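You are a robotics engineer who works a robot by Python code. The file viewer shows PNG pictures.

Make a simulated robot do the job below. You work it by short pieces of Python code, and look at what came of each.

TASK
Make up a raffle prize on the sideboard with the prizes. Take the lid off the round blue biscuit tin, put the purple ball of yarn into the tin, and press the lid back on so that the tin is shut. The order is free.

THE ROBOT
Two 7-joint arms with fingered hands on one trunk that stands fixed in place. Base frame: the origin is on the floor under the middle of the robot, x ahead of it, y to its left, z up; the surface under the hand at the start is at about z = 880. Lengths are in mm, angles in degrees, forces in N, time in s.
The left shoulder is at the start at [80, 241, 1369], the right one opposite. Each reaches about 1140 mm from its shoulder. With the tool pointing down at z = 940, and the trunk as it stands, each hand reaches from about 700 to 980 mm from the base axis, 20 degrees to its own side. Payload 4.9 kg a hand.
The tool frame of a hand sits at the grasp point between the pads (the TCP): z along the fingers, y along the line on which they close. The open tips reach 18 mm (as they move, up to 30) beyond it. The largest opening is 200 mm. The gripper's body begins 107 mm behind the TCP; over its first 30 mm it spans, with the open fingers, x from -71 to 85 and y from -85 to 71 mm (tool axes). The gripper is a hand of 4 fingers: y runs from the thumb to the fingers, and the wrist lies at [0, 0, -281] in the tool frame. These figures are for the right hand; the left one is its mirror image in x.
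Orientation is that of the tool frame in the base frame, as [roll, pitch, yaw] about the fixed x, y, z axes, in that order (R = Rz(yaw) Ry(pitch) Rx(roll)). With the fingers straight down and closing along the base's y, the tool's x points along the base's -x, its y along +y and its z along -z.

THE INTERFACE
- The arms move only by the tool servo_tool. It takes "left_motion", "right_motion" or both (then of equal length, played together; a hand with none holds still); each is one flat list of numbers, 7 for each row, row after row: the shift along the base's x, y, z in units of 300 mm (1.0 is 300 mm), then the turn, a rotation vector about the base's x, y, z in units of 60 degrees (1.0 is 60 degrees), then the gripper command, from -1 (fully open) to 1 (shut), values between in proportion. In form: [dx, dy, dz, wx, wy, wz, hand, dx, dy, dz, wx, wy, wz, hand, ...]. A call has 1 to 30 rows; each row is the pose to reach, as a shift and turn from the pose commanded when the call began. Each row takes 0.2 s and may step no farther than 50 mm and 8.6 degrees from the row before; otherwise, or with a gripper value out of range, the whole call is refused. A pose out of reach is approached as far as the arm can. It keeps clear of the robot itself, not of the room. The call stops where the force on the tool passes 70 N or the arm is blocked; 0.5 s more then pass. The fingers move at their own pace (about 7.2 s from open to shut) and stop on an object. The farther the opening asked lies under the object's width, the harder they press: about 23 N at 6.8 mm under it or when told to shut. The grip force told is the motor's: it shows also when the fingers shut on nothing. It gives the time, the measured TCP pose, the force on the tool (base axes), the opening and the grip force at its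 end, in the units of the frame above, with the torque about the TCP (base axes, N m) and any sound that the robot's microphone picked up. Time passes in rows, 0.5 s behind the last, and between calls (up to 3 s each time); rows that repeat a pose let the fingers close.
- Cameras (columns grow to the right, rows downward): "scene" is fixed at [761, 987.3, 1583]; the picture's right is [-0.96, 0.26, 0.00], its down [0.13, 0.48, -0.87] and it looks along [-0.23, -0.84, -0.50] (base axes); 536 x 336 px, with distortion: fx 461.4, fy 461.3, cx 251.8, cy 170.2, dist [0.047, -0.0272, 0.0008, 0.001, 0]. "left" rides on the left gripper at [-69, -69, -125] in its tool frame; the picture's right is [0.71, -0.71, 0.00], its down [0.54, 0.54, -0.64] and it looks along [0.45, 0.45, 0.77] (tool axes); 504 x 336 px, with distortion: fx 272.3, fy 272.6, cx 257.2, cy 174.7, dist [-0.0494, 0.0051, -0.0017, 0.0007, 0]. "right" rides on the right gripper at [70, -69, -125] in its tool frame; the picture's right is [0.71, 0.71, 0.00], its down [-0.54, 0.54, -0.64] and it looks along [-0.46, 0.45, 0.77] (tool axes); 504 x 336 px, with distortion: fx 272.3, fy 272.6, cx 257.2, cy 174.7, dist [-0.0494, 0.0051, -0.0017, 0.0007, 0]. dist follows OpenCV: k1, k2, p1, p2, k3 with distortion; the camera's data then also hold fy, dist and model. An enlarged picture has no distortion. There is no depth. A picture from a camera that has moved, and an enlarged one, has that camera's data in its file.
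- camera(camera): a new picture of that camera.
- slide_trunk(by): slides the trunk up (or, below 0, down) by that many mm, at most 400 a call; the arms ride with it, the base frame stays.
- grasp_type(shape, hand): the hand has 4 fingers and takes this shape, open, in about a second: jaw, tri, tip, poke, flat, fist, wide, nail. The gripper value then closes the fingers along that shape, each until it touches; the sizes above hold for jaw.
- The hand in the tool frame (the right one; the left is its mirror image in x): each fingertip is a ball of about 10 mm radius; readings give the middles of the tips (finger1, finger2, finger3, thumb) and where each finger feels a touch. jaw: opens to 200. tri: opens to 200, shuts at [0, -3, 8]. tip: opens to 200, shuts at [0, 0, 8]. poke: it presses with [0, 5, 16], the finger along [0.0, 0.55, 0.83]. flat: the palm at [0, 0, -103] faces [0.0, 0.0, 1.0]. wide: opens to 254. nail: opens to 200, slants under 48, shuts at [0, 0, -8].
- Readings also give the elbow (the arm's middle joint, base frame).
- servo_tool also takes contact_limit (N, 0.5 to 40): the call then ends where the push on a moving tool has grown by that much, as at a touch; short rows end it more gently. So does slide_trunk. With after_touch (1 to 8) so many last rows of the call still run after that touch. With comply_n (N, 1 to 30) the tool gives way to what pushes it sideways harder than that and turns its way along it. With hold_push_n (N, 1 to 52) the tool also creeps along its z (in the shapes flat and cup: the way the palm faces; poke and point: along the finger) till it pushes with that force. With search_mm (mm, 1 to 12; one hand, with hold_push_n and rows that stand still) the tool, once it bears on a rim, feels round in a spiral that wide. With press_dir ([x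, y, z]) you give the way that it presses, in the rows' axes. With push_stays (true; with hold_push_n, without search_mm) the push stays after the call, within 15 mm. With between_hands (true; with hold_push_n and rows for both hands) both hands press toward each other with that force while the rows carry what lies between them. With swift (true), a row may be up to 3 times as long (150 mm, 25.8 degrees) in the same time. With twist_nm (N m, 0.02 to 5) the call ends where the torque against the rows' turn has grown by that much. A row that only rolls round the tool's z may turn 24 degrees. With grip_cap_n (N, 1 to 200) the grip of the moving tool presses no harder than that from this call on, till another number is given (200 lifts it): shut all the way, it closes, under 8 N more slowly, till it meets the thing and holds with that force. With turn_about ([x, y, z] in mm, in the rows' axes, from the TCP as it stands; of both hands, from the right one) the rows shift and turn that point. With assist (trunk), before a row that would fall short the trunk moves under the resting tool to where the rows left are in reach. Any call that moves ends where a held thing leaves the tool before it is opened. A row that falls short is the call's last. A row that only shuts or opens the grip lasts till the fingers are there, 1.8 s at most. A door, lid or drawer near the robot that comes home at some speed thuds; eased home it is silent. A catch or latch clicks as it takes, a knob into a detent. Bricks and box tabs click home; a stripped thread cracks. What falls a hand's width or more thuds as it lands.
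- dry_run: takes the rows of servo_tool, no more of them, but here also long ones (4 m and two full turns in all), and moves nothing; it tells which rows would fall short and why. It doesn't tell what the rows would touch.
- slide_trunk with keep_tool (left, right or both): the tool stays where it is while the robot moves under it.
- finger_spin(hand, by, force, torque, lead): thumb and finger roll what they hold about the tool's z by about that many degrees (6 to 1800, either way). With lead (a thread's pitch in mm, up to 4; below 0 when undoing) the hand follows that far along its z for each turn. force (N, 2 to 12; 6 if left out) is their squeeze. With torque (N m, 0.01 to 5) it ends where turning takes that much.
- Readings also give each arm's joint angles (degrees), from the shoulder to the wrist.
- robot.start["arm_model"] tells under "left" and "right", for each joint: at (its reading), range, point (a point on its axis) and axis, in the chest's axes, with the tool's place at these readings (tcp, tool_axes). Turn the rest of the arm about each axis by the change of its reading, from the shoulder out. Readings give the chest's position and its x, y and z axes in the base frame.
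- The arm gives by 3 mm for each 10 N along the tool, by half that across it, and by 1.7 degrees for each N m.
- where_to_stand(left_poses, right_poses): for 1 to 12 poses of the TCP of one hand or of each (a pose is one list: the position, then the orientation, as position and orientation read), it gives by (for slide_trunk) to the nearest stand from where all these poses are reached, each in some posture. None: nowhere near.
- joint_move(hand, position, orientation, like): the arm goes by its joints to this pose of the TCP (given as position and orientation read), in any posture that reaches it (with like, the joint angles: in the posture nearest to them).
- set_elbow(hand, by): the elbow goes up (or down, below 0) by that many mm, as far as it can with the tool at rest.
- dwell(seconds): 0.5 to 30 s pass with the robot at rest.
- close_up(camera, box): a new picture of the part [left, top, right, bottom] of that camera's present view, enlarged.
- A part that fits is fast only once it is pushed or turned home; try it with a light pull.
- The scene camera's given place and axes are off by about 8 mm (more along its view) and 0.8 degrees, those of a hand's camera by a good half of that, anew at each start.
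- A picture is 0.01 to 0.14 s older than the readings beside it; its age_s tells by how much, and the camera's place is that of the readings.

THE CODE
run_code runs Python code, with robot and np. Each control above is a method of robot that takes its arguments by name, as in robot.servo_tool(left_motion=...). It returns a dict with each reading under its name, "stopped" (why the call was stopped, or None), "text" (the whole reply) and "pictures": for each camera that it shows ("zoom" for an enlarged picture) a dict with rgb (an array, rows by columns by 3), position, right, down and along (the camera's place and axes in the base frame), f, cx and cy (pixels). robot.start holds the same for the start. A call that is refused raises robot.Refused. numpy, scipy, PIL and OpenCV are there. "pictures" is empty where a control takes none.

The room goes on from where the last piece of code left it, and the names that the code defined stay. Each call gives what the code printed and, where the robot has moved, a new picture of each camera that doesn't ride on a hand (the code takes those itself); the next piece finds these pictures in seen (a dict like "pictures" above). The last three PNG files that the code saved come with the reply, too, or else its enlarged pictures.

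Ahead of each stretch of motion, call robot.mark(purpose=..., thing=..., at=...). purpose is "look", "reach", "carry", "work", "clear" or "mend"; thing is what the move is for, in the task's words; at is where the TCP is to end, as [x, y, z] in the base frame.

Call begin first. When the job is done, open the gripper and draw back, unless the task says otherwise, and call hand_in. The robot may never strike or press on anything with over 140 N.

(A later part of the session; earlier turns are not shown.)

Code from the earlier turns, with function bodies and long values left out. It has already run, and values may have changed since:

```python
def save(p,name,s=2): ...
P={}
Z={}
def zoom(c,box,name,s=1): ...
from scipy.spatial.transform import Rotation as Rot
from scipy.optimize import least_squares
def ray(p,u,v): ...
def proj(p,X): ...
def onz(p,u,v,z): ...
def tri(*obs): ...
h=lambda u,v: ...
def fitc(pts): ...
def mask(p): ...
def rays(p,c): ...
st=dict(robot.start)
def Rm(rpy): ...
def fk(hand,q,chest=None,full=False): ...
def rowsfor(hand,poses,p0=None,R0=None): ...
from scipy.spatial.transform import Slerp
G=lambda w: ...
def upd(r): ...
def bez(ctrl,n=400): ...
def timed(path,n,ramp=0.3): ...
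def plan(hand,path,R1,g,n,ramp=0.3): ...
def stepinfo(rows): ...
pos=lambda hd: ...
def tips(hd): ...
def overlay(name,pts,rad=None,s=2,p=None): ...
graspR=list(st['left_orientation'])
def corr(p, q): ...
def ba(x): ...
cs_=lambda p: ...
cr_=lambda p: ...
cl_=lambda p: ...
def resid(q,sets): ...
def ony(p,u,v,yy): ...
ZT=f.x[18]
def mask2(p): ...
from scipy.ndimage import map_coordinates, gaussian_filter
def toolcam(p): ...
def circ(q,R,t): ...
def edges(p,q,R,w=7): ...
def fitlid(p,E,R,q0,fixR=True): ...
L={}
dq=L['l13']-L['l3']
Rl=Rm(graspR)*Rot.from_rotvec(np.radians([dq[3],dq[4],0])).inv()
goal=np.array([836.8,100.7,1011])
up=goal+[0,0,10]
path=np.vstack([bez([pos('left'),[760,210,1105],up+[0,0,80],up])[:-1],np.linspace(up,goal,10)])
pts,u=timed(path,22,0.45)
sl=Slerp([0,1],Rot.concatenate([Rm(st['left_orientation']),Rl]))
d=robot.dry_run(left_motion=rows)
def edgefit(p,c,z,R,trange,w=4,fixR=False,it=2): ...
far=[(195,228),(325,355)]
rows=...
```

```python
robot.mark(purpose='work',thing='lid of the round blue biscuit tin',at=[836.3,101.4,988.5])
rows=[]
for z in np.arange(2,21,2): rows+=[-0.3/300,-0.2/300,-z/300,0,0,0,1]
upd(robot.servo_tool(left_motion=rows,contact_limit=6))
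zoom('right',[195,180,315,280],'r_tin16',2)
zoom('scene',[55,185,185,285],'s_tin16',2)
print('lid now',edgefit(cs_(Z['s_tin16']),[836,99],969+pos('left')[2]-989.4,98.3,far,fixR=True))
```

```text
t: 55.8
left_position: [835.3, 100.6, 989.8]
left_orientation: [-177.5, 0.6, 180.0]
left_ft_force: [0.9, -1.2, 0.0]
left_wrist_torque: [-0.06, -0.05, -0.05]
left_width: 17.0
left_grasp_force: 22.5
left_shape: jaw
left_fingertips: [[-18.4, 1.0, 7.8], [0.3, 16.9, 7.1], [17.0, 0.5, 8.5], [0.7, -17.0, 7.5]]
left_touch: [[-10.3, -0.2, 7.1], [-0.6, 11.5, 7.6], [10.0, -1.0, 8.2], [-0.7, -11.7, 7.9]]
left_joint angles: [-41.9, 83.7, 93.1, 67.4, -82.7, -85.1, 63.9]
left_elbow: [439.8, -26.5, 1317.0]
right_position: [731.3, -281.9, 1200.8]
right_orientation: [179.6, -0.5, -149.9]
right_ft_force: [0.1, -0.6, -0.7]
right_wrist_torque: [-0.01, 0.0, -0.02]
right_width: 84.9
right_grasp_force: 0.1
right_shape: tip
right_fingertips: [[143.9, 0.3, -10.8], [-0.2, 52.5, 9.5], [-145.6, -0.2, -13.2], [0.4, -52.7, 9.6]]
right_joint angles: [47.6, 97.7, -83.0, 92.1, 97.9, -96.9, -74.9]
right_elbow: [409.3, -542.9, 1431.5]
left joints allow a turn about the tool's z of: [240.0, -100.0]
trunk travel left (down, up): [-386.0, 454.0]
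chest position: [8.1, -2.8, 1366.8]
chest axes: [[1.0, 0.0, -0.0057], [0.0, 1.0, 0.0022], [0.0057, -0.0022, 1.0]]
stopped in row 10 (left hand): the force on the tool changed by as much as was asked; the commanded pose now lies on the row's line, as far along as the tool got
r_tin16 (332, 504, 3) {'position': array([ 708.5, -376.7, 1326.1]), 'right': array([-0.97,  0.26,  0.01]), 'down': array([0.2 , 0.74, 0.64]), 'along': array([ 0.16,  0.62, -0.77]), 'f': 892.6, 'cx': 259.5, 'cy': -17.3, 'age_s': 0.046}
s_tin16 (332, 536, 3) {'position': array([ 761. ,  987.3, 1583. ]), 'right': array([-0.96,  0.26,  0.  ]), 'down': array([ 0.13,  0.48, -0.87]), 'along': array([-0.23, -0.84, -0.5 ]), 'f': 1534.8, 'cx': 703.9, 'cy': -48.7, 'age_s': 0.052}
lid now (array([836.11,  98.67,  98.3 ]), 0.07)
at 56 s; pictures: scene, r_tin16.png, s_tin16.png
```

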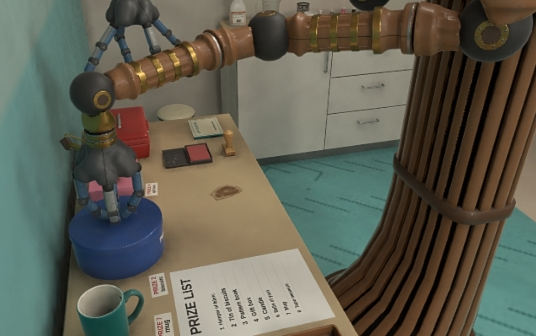

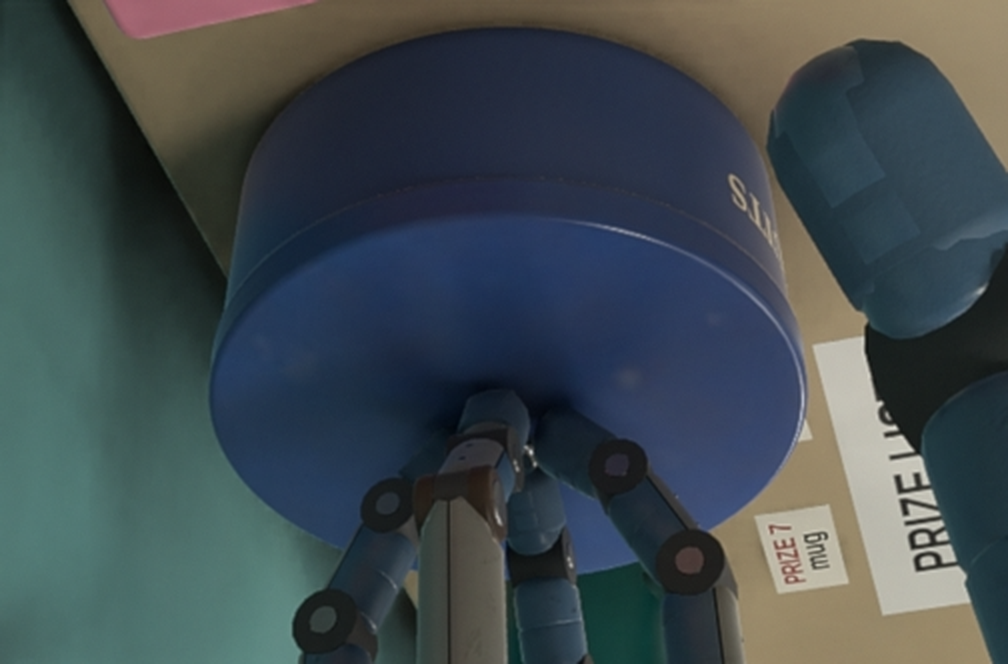

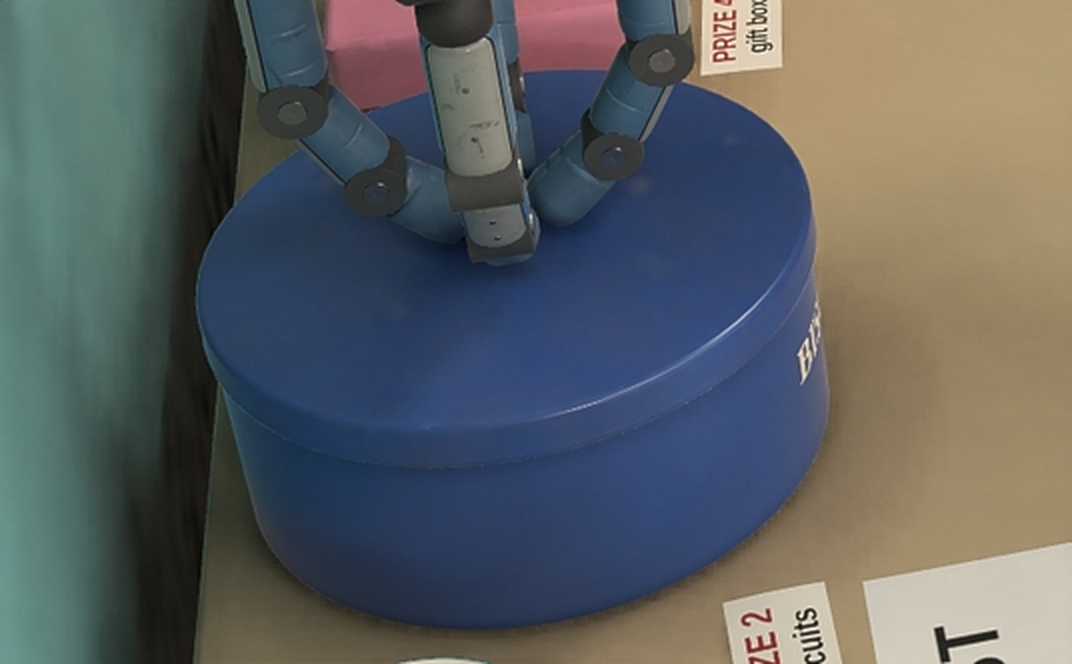

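```python
robot.mark(purpose='work',thing='lid of the round blue biscuit tin',at=[835.5,100.7,988])
upd(robot.servo_tool(left_motion=[0,0,0,0,0,0,1]*7,hold_push_n=25,press_dir=[0,0,-1]))
zoom('right',[195,180,315,280],'r_tin17',2)
zoom('scene',[55,185,185,285],'s_tin17',2)
for k in ('s_tin','s_tin16','s_tin17'):
    print(k,'lid',edgefit(cs_(Z[k]),[836,99],969,98.3,far,fixR=True),'base',edgefit(cs_(Z[k]),[835,101],ZT+1,96,[(25,165)],fixR=True))
```

```text
t: 57.3
left_position: [837.0, 102.1, 988.7]
left_orientation: [-177.7, 0.7, -180.0]
left_ft_force: [-1.9, -1.2, 24.0]
left_mean force: [-0.34, -1.02, 18.28]
left_wrist_torque: [0.04, 0.08, -0.03]
left_width: 17.5
left_grasp_force: 23.2
left_shape: jaw
left_fingertips: [[-17.3, -1.2, 6.9], [0.3, 16.9, 7.1], [16.6, 0.0, 7.0], [0.7, -17.0, 7.5]]
left_touch: [[-12.0, 1.2, 10.0], [0.3, 10.7, 7.3], [11.0, 0.4, 10.4], [-0.8, -10.7, 8.0]]
left_joint angles: [-41.6, 83.2, 92.9, 66.6, -82.3, -84.9, 64.4]
left_elbow: [438.6, -22.0, 1312.6]
right_position: [728.9, -281.3, 1200.6]
right_orientation: [179.7, -0.4, -149.9]
right_ft_force: [-0.5, -0.9, -0.3]
right_mean force: [0.05, -0.11, -0.06]
right_wrist_torque: [0.03, 0.0, -0.01]
right_width: 84.9
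right_grasp_force: 0.1
right_shape: tip
right_fingertips: [[143.9, 0.3, -10.8], [-0.2, 52.5, 9.5], [-145.6, -0.2, -13.2], [0.4, -52.7, 9.6]]
right_joint angles: [47.4, 97.6, -83.2, 91.7, 97.8, -96.9, -75.0]
right_elbow: [412.1, -541.4, 1430.5]
left joints allow a turn about the tool's z of: [240.0, -100.0]
trunk travel left (down, up): [-386.0, 454.0]
chest position: [4.0, -3.3, 1368.7]
chest axes: [[1.0, 0.0, -0.0032], [0.0, 1.0, 0.0025], [0.0032, -0.0025, 1.0]]
heard: snap
r_tin17 (332, 504, 3) {'position': array([ 706.1, -376.7, 1325.6]), 'right': array([-0.97,  0.26,  0.01]), 'down': array([0.2 , 0.74, 0.64]), 'along': array([ 0.16,  0.62, -0.77]), 'f': 892.6, 'cx': 259.5, 'cy': -17.3, 'age_s': 0.026}
s_tin17 (332, 536, 3) {'position': array([ 761. ,  987.3, 1583. ]), 'right': array([-0.96,  0.26,  0.  ]), 'down': array([ 0.13,  0.48, -0.87]), 'along': array([-0.23, -0.84, -0.5 ]), 'f': 1534.8, 'cx': 703.9, 'cy': -48.7, 'age_s': 0.066}
s_tin lid (array([834.81,  98.65,  98.3 ]), 0.11) base (array([834.77,  99.61,  96.  ]), 0.11)
s_tin16 lid (array([836.17,  98.06,  98.3 ]), 0.12) base (array([836.05, 100.45,  96.  ]), 0.02)
s_tin17 lid (array([836.13,  99.53,  98.3 ]), 0.07) base (array([836.03, 100.47,  96.  ]), 0.19)
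at 57 s; pictures: scene, r_tin17.png, s_tin17.png
```

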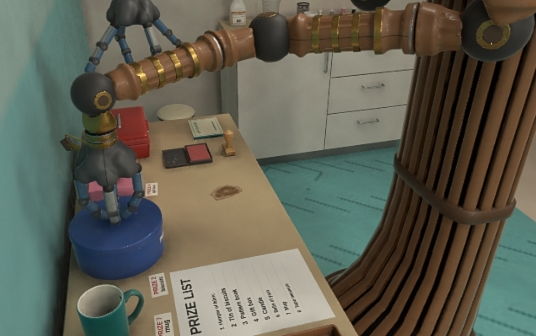

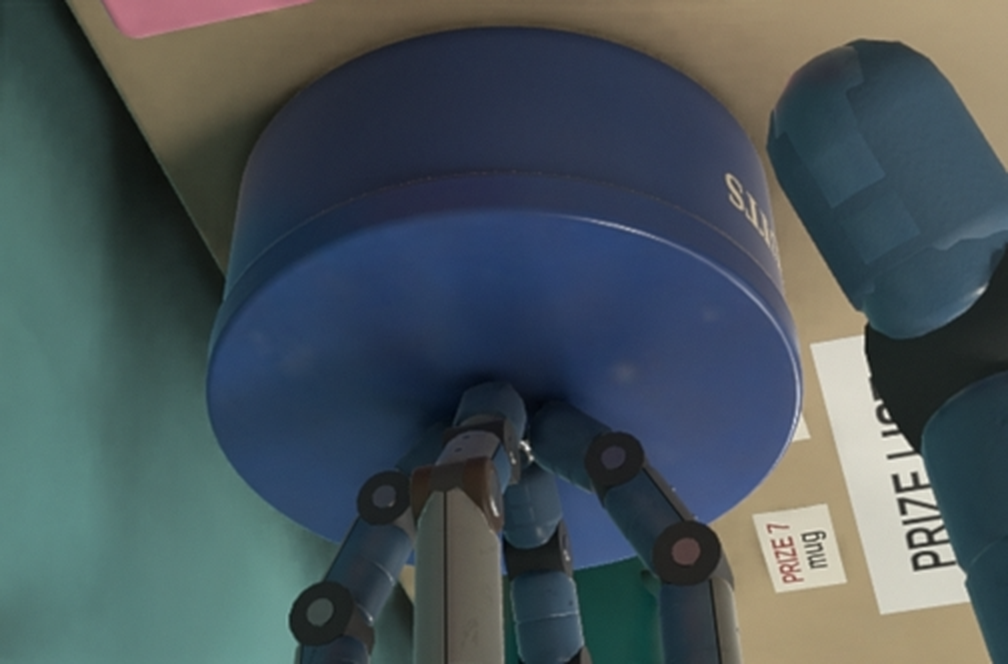

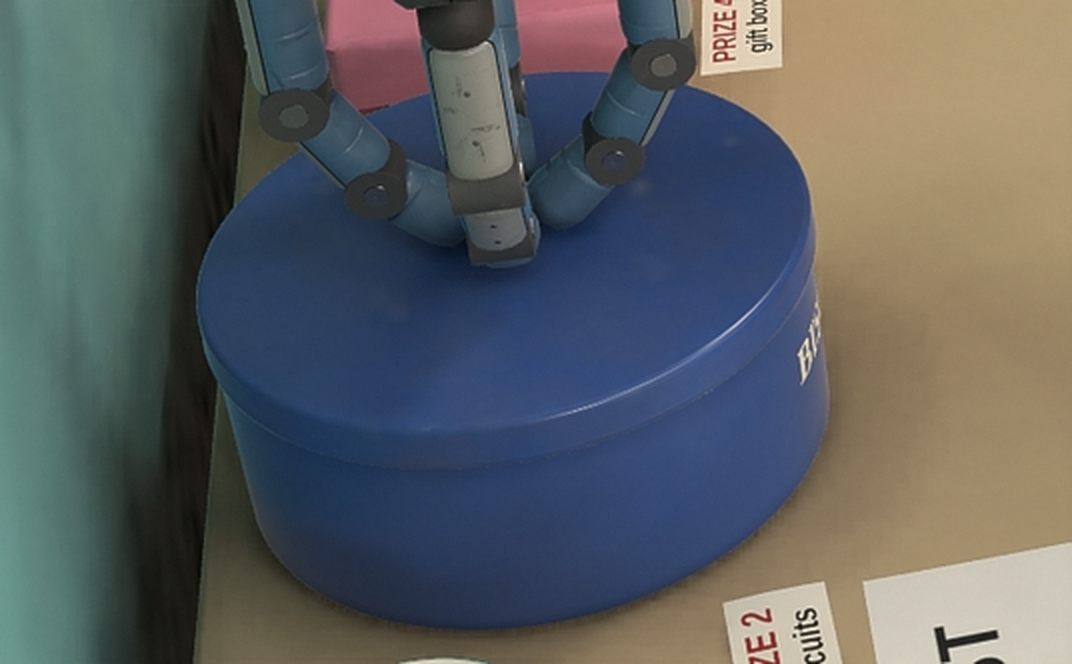

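```python
goal=[620,380,1170]
robot.mark(purpose='clear',thing='lid of the round blue biscuit tin',at=goal)
upd(robot.servo_tool(left_motion=[0,0,0,0,0,0,G(40)]))
if st['left_width']>32 and min(np.hypot(t[0],t[1]) for t in st['left_fingertips'])>24:
    p0=pos('left');up=p0+[0,0,30]
    path=np.vstack([np.linspace(p0,up,20)[:-1],bez([up,up+[0,0,80],[760,200,1150],goal])])
    rows=plan('left',path,Rm([180,0,180]),[G(w) for w in np.minimum(130,40+6*np.arange(1,17))],16,ramp=0.45)
    print(stepinfo(rows));d=robot.dry_run(left_motion=rows);print(d['text'])
    if 'every row' in d['text']: upd(robot.servo_tool(left_motion=rows))
P['r18']=robot.camera(camera='right')['pictures']['right'];save(P['r18'],'r18.png')
zoom('right',[195,180,315,280],'r_tin18',2)
zoom('scene',[55,185,185,285],'s_tin18',2)
for k in ('s_tin','s_tin18'):
    print(k,'lid',edgefit(cs_(Z[k]),[836,99],969,98.3,[(195,355)],fixR=True),'base',edgefit(cs_(Z[k]),[835,101],ZT+1,96,[(25,165)],fixR=True))
```

```text
t: 59.6
left_position: [835.9, 101.6, 989.9]
left_orientation: [-177.8, 0.6, -180.0]
left_ft_force: [-1.6, -1.6, 1.3]
left_mean force: [0.25, 0.07, -0.18]
left_wrist_torque: [0.01, 0.02, 0.0]
left_width: 39.0
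left_grasp_force: 0.1
left_shape: jaw
left_fingertips: [[-29.3, -0.3, 8.2], [0.5, 28.6, 6.7], [29.6, 0.2, 7.7], [0.3, -30.2, 8.1]]
left_touch: [-, [6.5, 26.3, 19.2], -, -]
left_joint angles: [-42.0, 83.3, 92.6, 67.3, -82.2, -85.2, 64.1]
left_elbow: [436.0, -26.0, 1313.0]
right_position: [731.0, -280.9, 1200.2]
right_orientation: [179.7, -0.5, -149.9]
right_ft_force: [0.6, 0.4, -0.3]
right_mean force: [-0.2, -0.08, -0.05]
right_wrist_torque: [-0.01, -0.01, -0.02]
right_width: 84.9
right_grasp_force: 0.1
right_shape: tip
right_fingertips: [[143.9, 0.3, -10.8], [-0.2, 52.5, 9.5], [-145.6, -0.2, -13.2], [0.4, -52.7, 9.6]]
right_joint angles: [47.7, 97.7, -83.0, 92.1, 97.9, -96.9, -74.9]
right_elbow: [407.3, -540.2, 1435.7]
left joints allow a turn about the tool's z of: [240.0, -100.0]
trunk travel left (down, up): [-385.0, 455.0]
chest position: [7.1, -3.0, 1367.0]
chest axes: [[1.0, 0.0, -0.0055], [0.0, 1.0, 0.0021], [0.0055, -0.0021, 1.0]]
(np.float64(40.71844839529144), np.float64(0.21143904099198788))
every row is in reach
left fingertips at the last pose, as now bent (base frame): [[649.0, 380.0, 1148.0], [619.0, 409.0, 1149.0], [590.0, 380.0, 1148.0], [619.0, 350.0, 1148.0]]
t: 63.3
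left_position: [617.2, 380.4, 1156.1]
left_orientation: [-179.7, -0.1, 180.0]
left_ft_force: [1.6, -0.1, -0.3]
left_wrist_torque: [0.01, 0.0, -0.01]
left_width: 130.2
left_grasp_force: 0.1
left_shape: jaw
left_fingertips: [[-74.2, 0.1, 7.9], [-0.5, 74.0, 8.9], [73.7, 0.0, 8.3], [0.1, -74.1, 8.9]]
left_joint angles: [-37.8, 93.1, 82.6, 111.3, -95.3, -96.1, 16.0]
left_elbow: [459.7, -0.7, 1395.4]
right_position: [731.1, -280.8, 1200.1]
right_orientation: [179.6, -0.5, -149.9]
right_ft_force: [0.5, 0.4, 0.5]
right_wrist_torque: [-0.02, -0.02, -0.02]
right_width: 84.9
right_grasp_force: 0.0
right_shape: tip
right_fingertips: [[143.9, 0.3, -10.8], [-0.2, 52.5, 9.5], [-145.6, -0.2, -13.2], [0.4, -52.7, 9.6]]
right_joint angles: [47.7, 97.7, -82.9, 91.9, 98.0, -97.1, -75.0]
right_elbow: [408.8, -540.3, 1433.1]
left joints allow a turn about the tool's z of: [190.0, -150.0]
trunk travel left (down, up): [-385.0, 455.0]
chest position: [6.7, -2.6, 1365.7]
chest axes: [[1.0, 0.0, -0.0052], [0.0, 1.0, 0.0015], [0.0052, -0.0015, 1.0]]
r_tin18 (332, 504, 3) {'position': array([ 708.7, -376.4, 1324. ]), 'right': array([-0.97,  0.26,  0.01]), 'down': array([0.2 , 0.74, 0.64]), 'along': array([ 0.16,  0.62, -0.77]), 'f': 892.6, 'cx': 259.5, 'cy': -17.3, 'age_s': 0.03}
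s_tin18 (332, 536, 3) {'position': array([ 761. ,  987.3, 1583. ]), 'right': array([-0.96,  0.26,  0.  ]), 'down': array([ 0.13,  0.48, -0.87]), 'along': array([-0.23, -0.84, -0.5 ]), 'f': 1534.8, 'cx': 703.9, 'cy': -48.7, 'age_s': 0.07}
s_tin lid (array([834.85,  98.51,  98.3 ]), 0.17) base (array([834.77,  99.61,  96.  ]), 0.11)
s_tin18 lid (array([836.64,  99.47,  98.3 ]), 0.16) base (array([836.45, 100.56,  96.  ]), 0.06)
at 63 s; pictures: scene, r18.png, r_tin18.png, s_tin18.png
```

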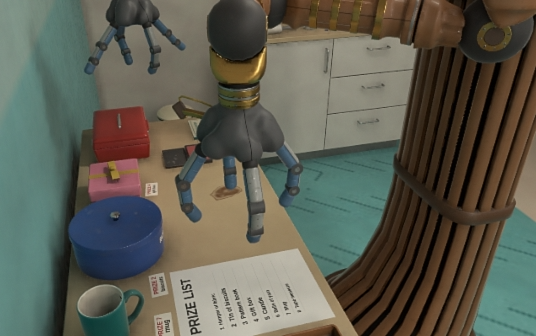

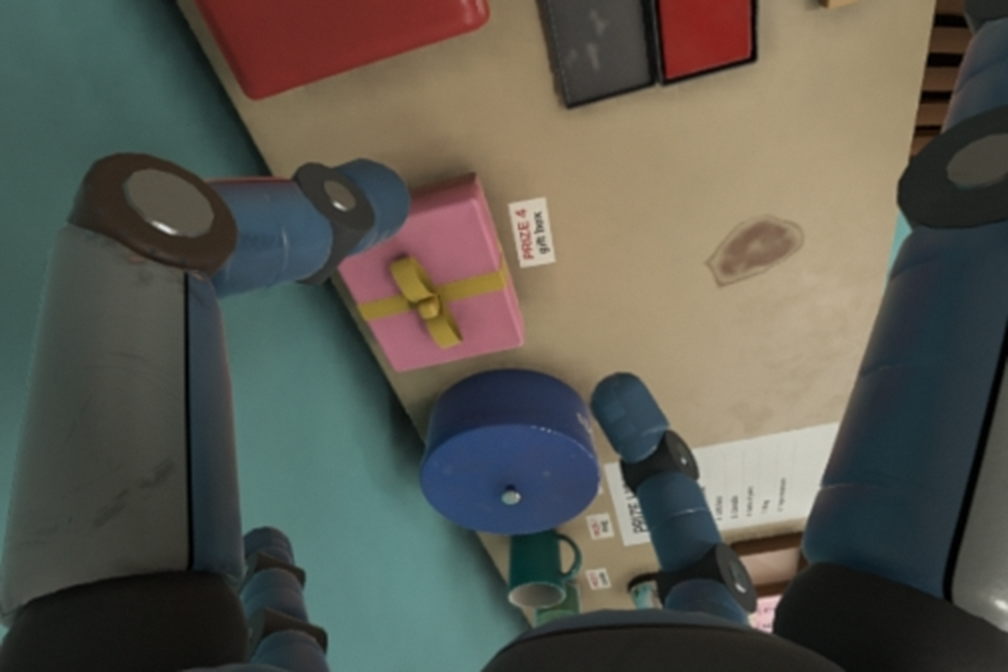

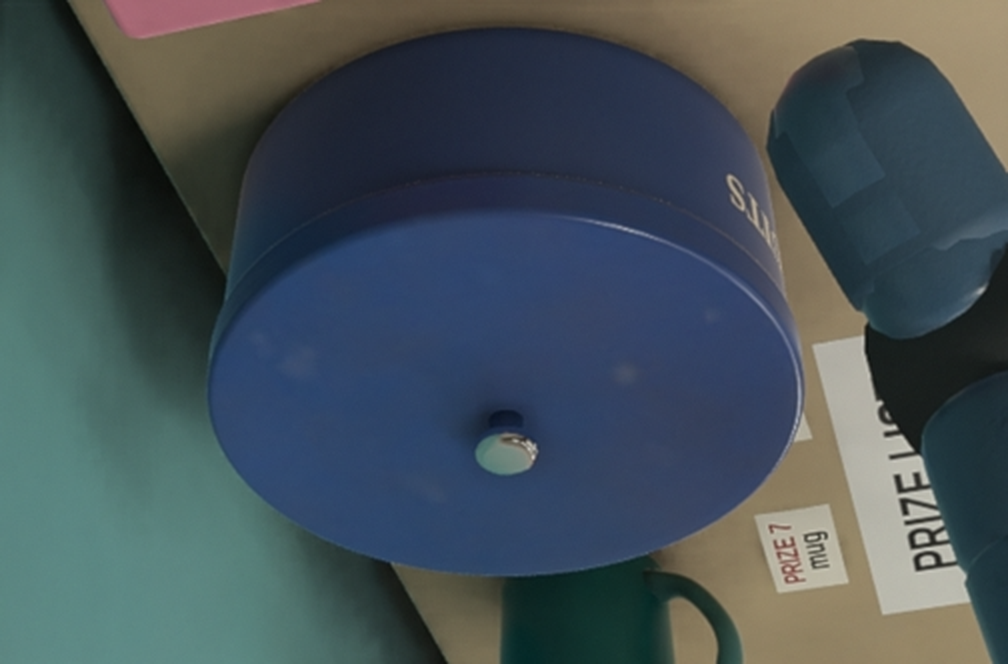

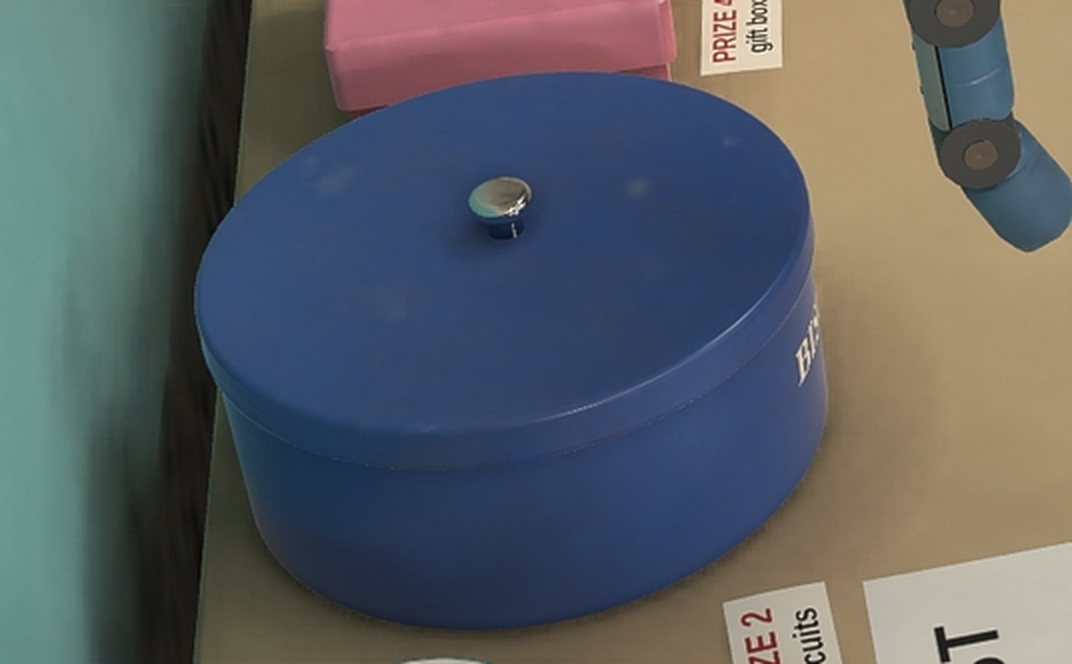

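Request:
hand_in()

```text
Handed in.
```

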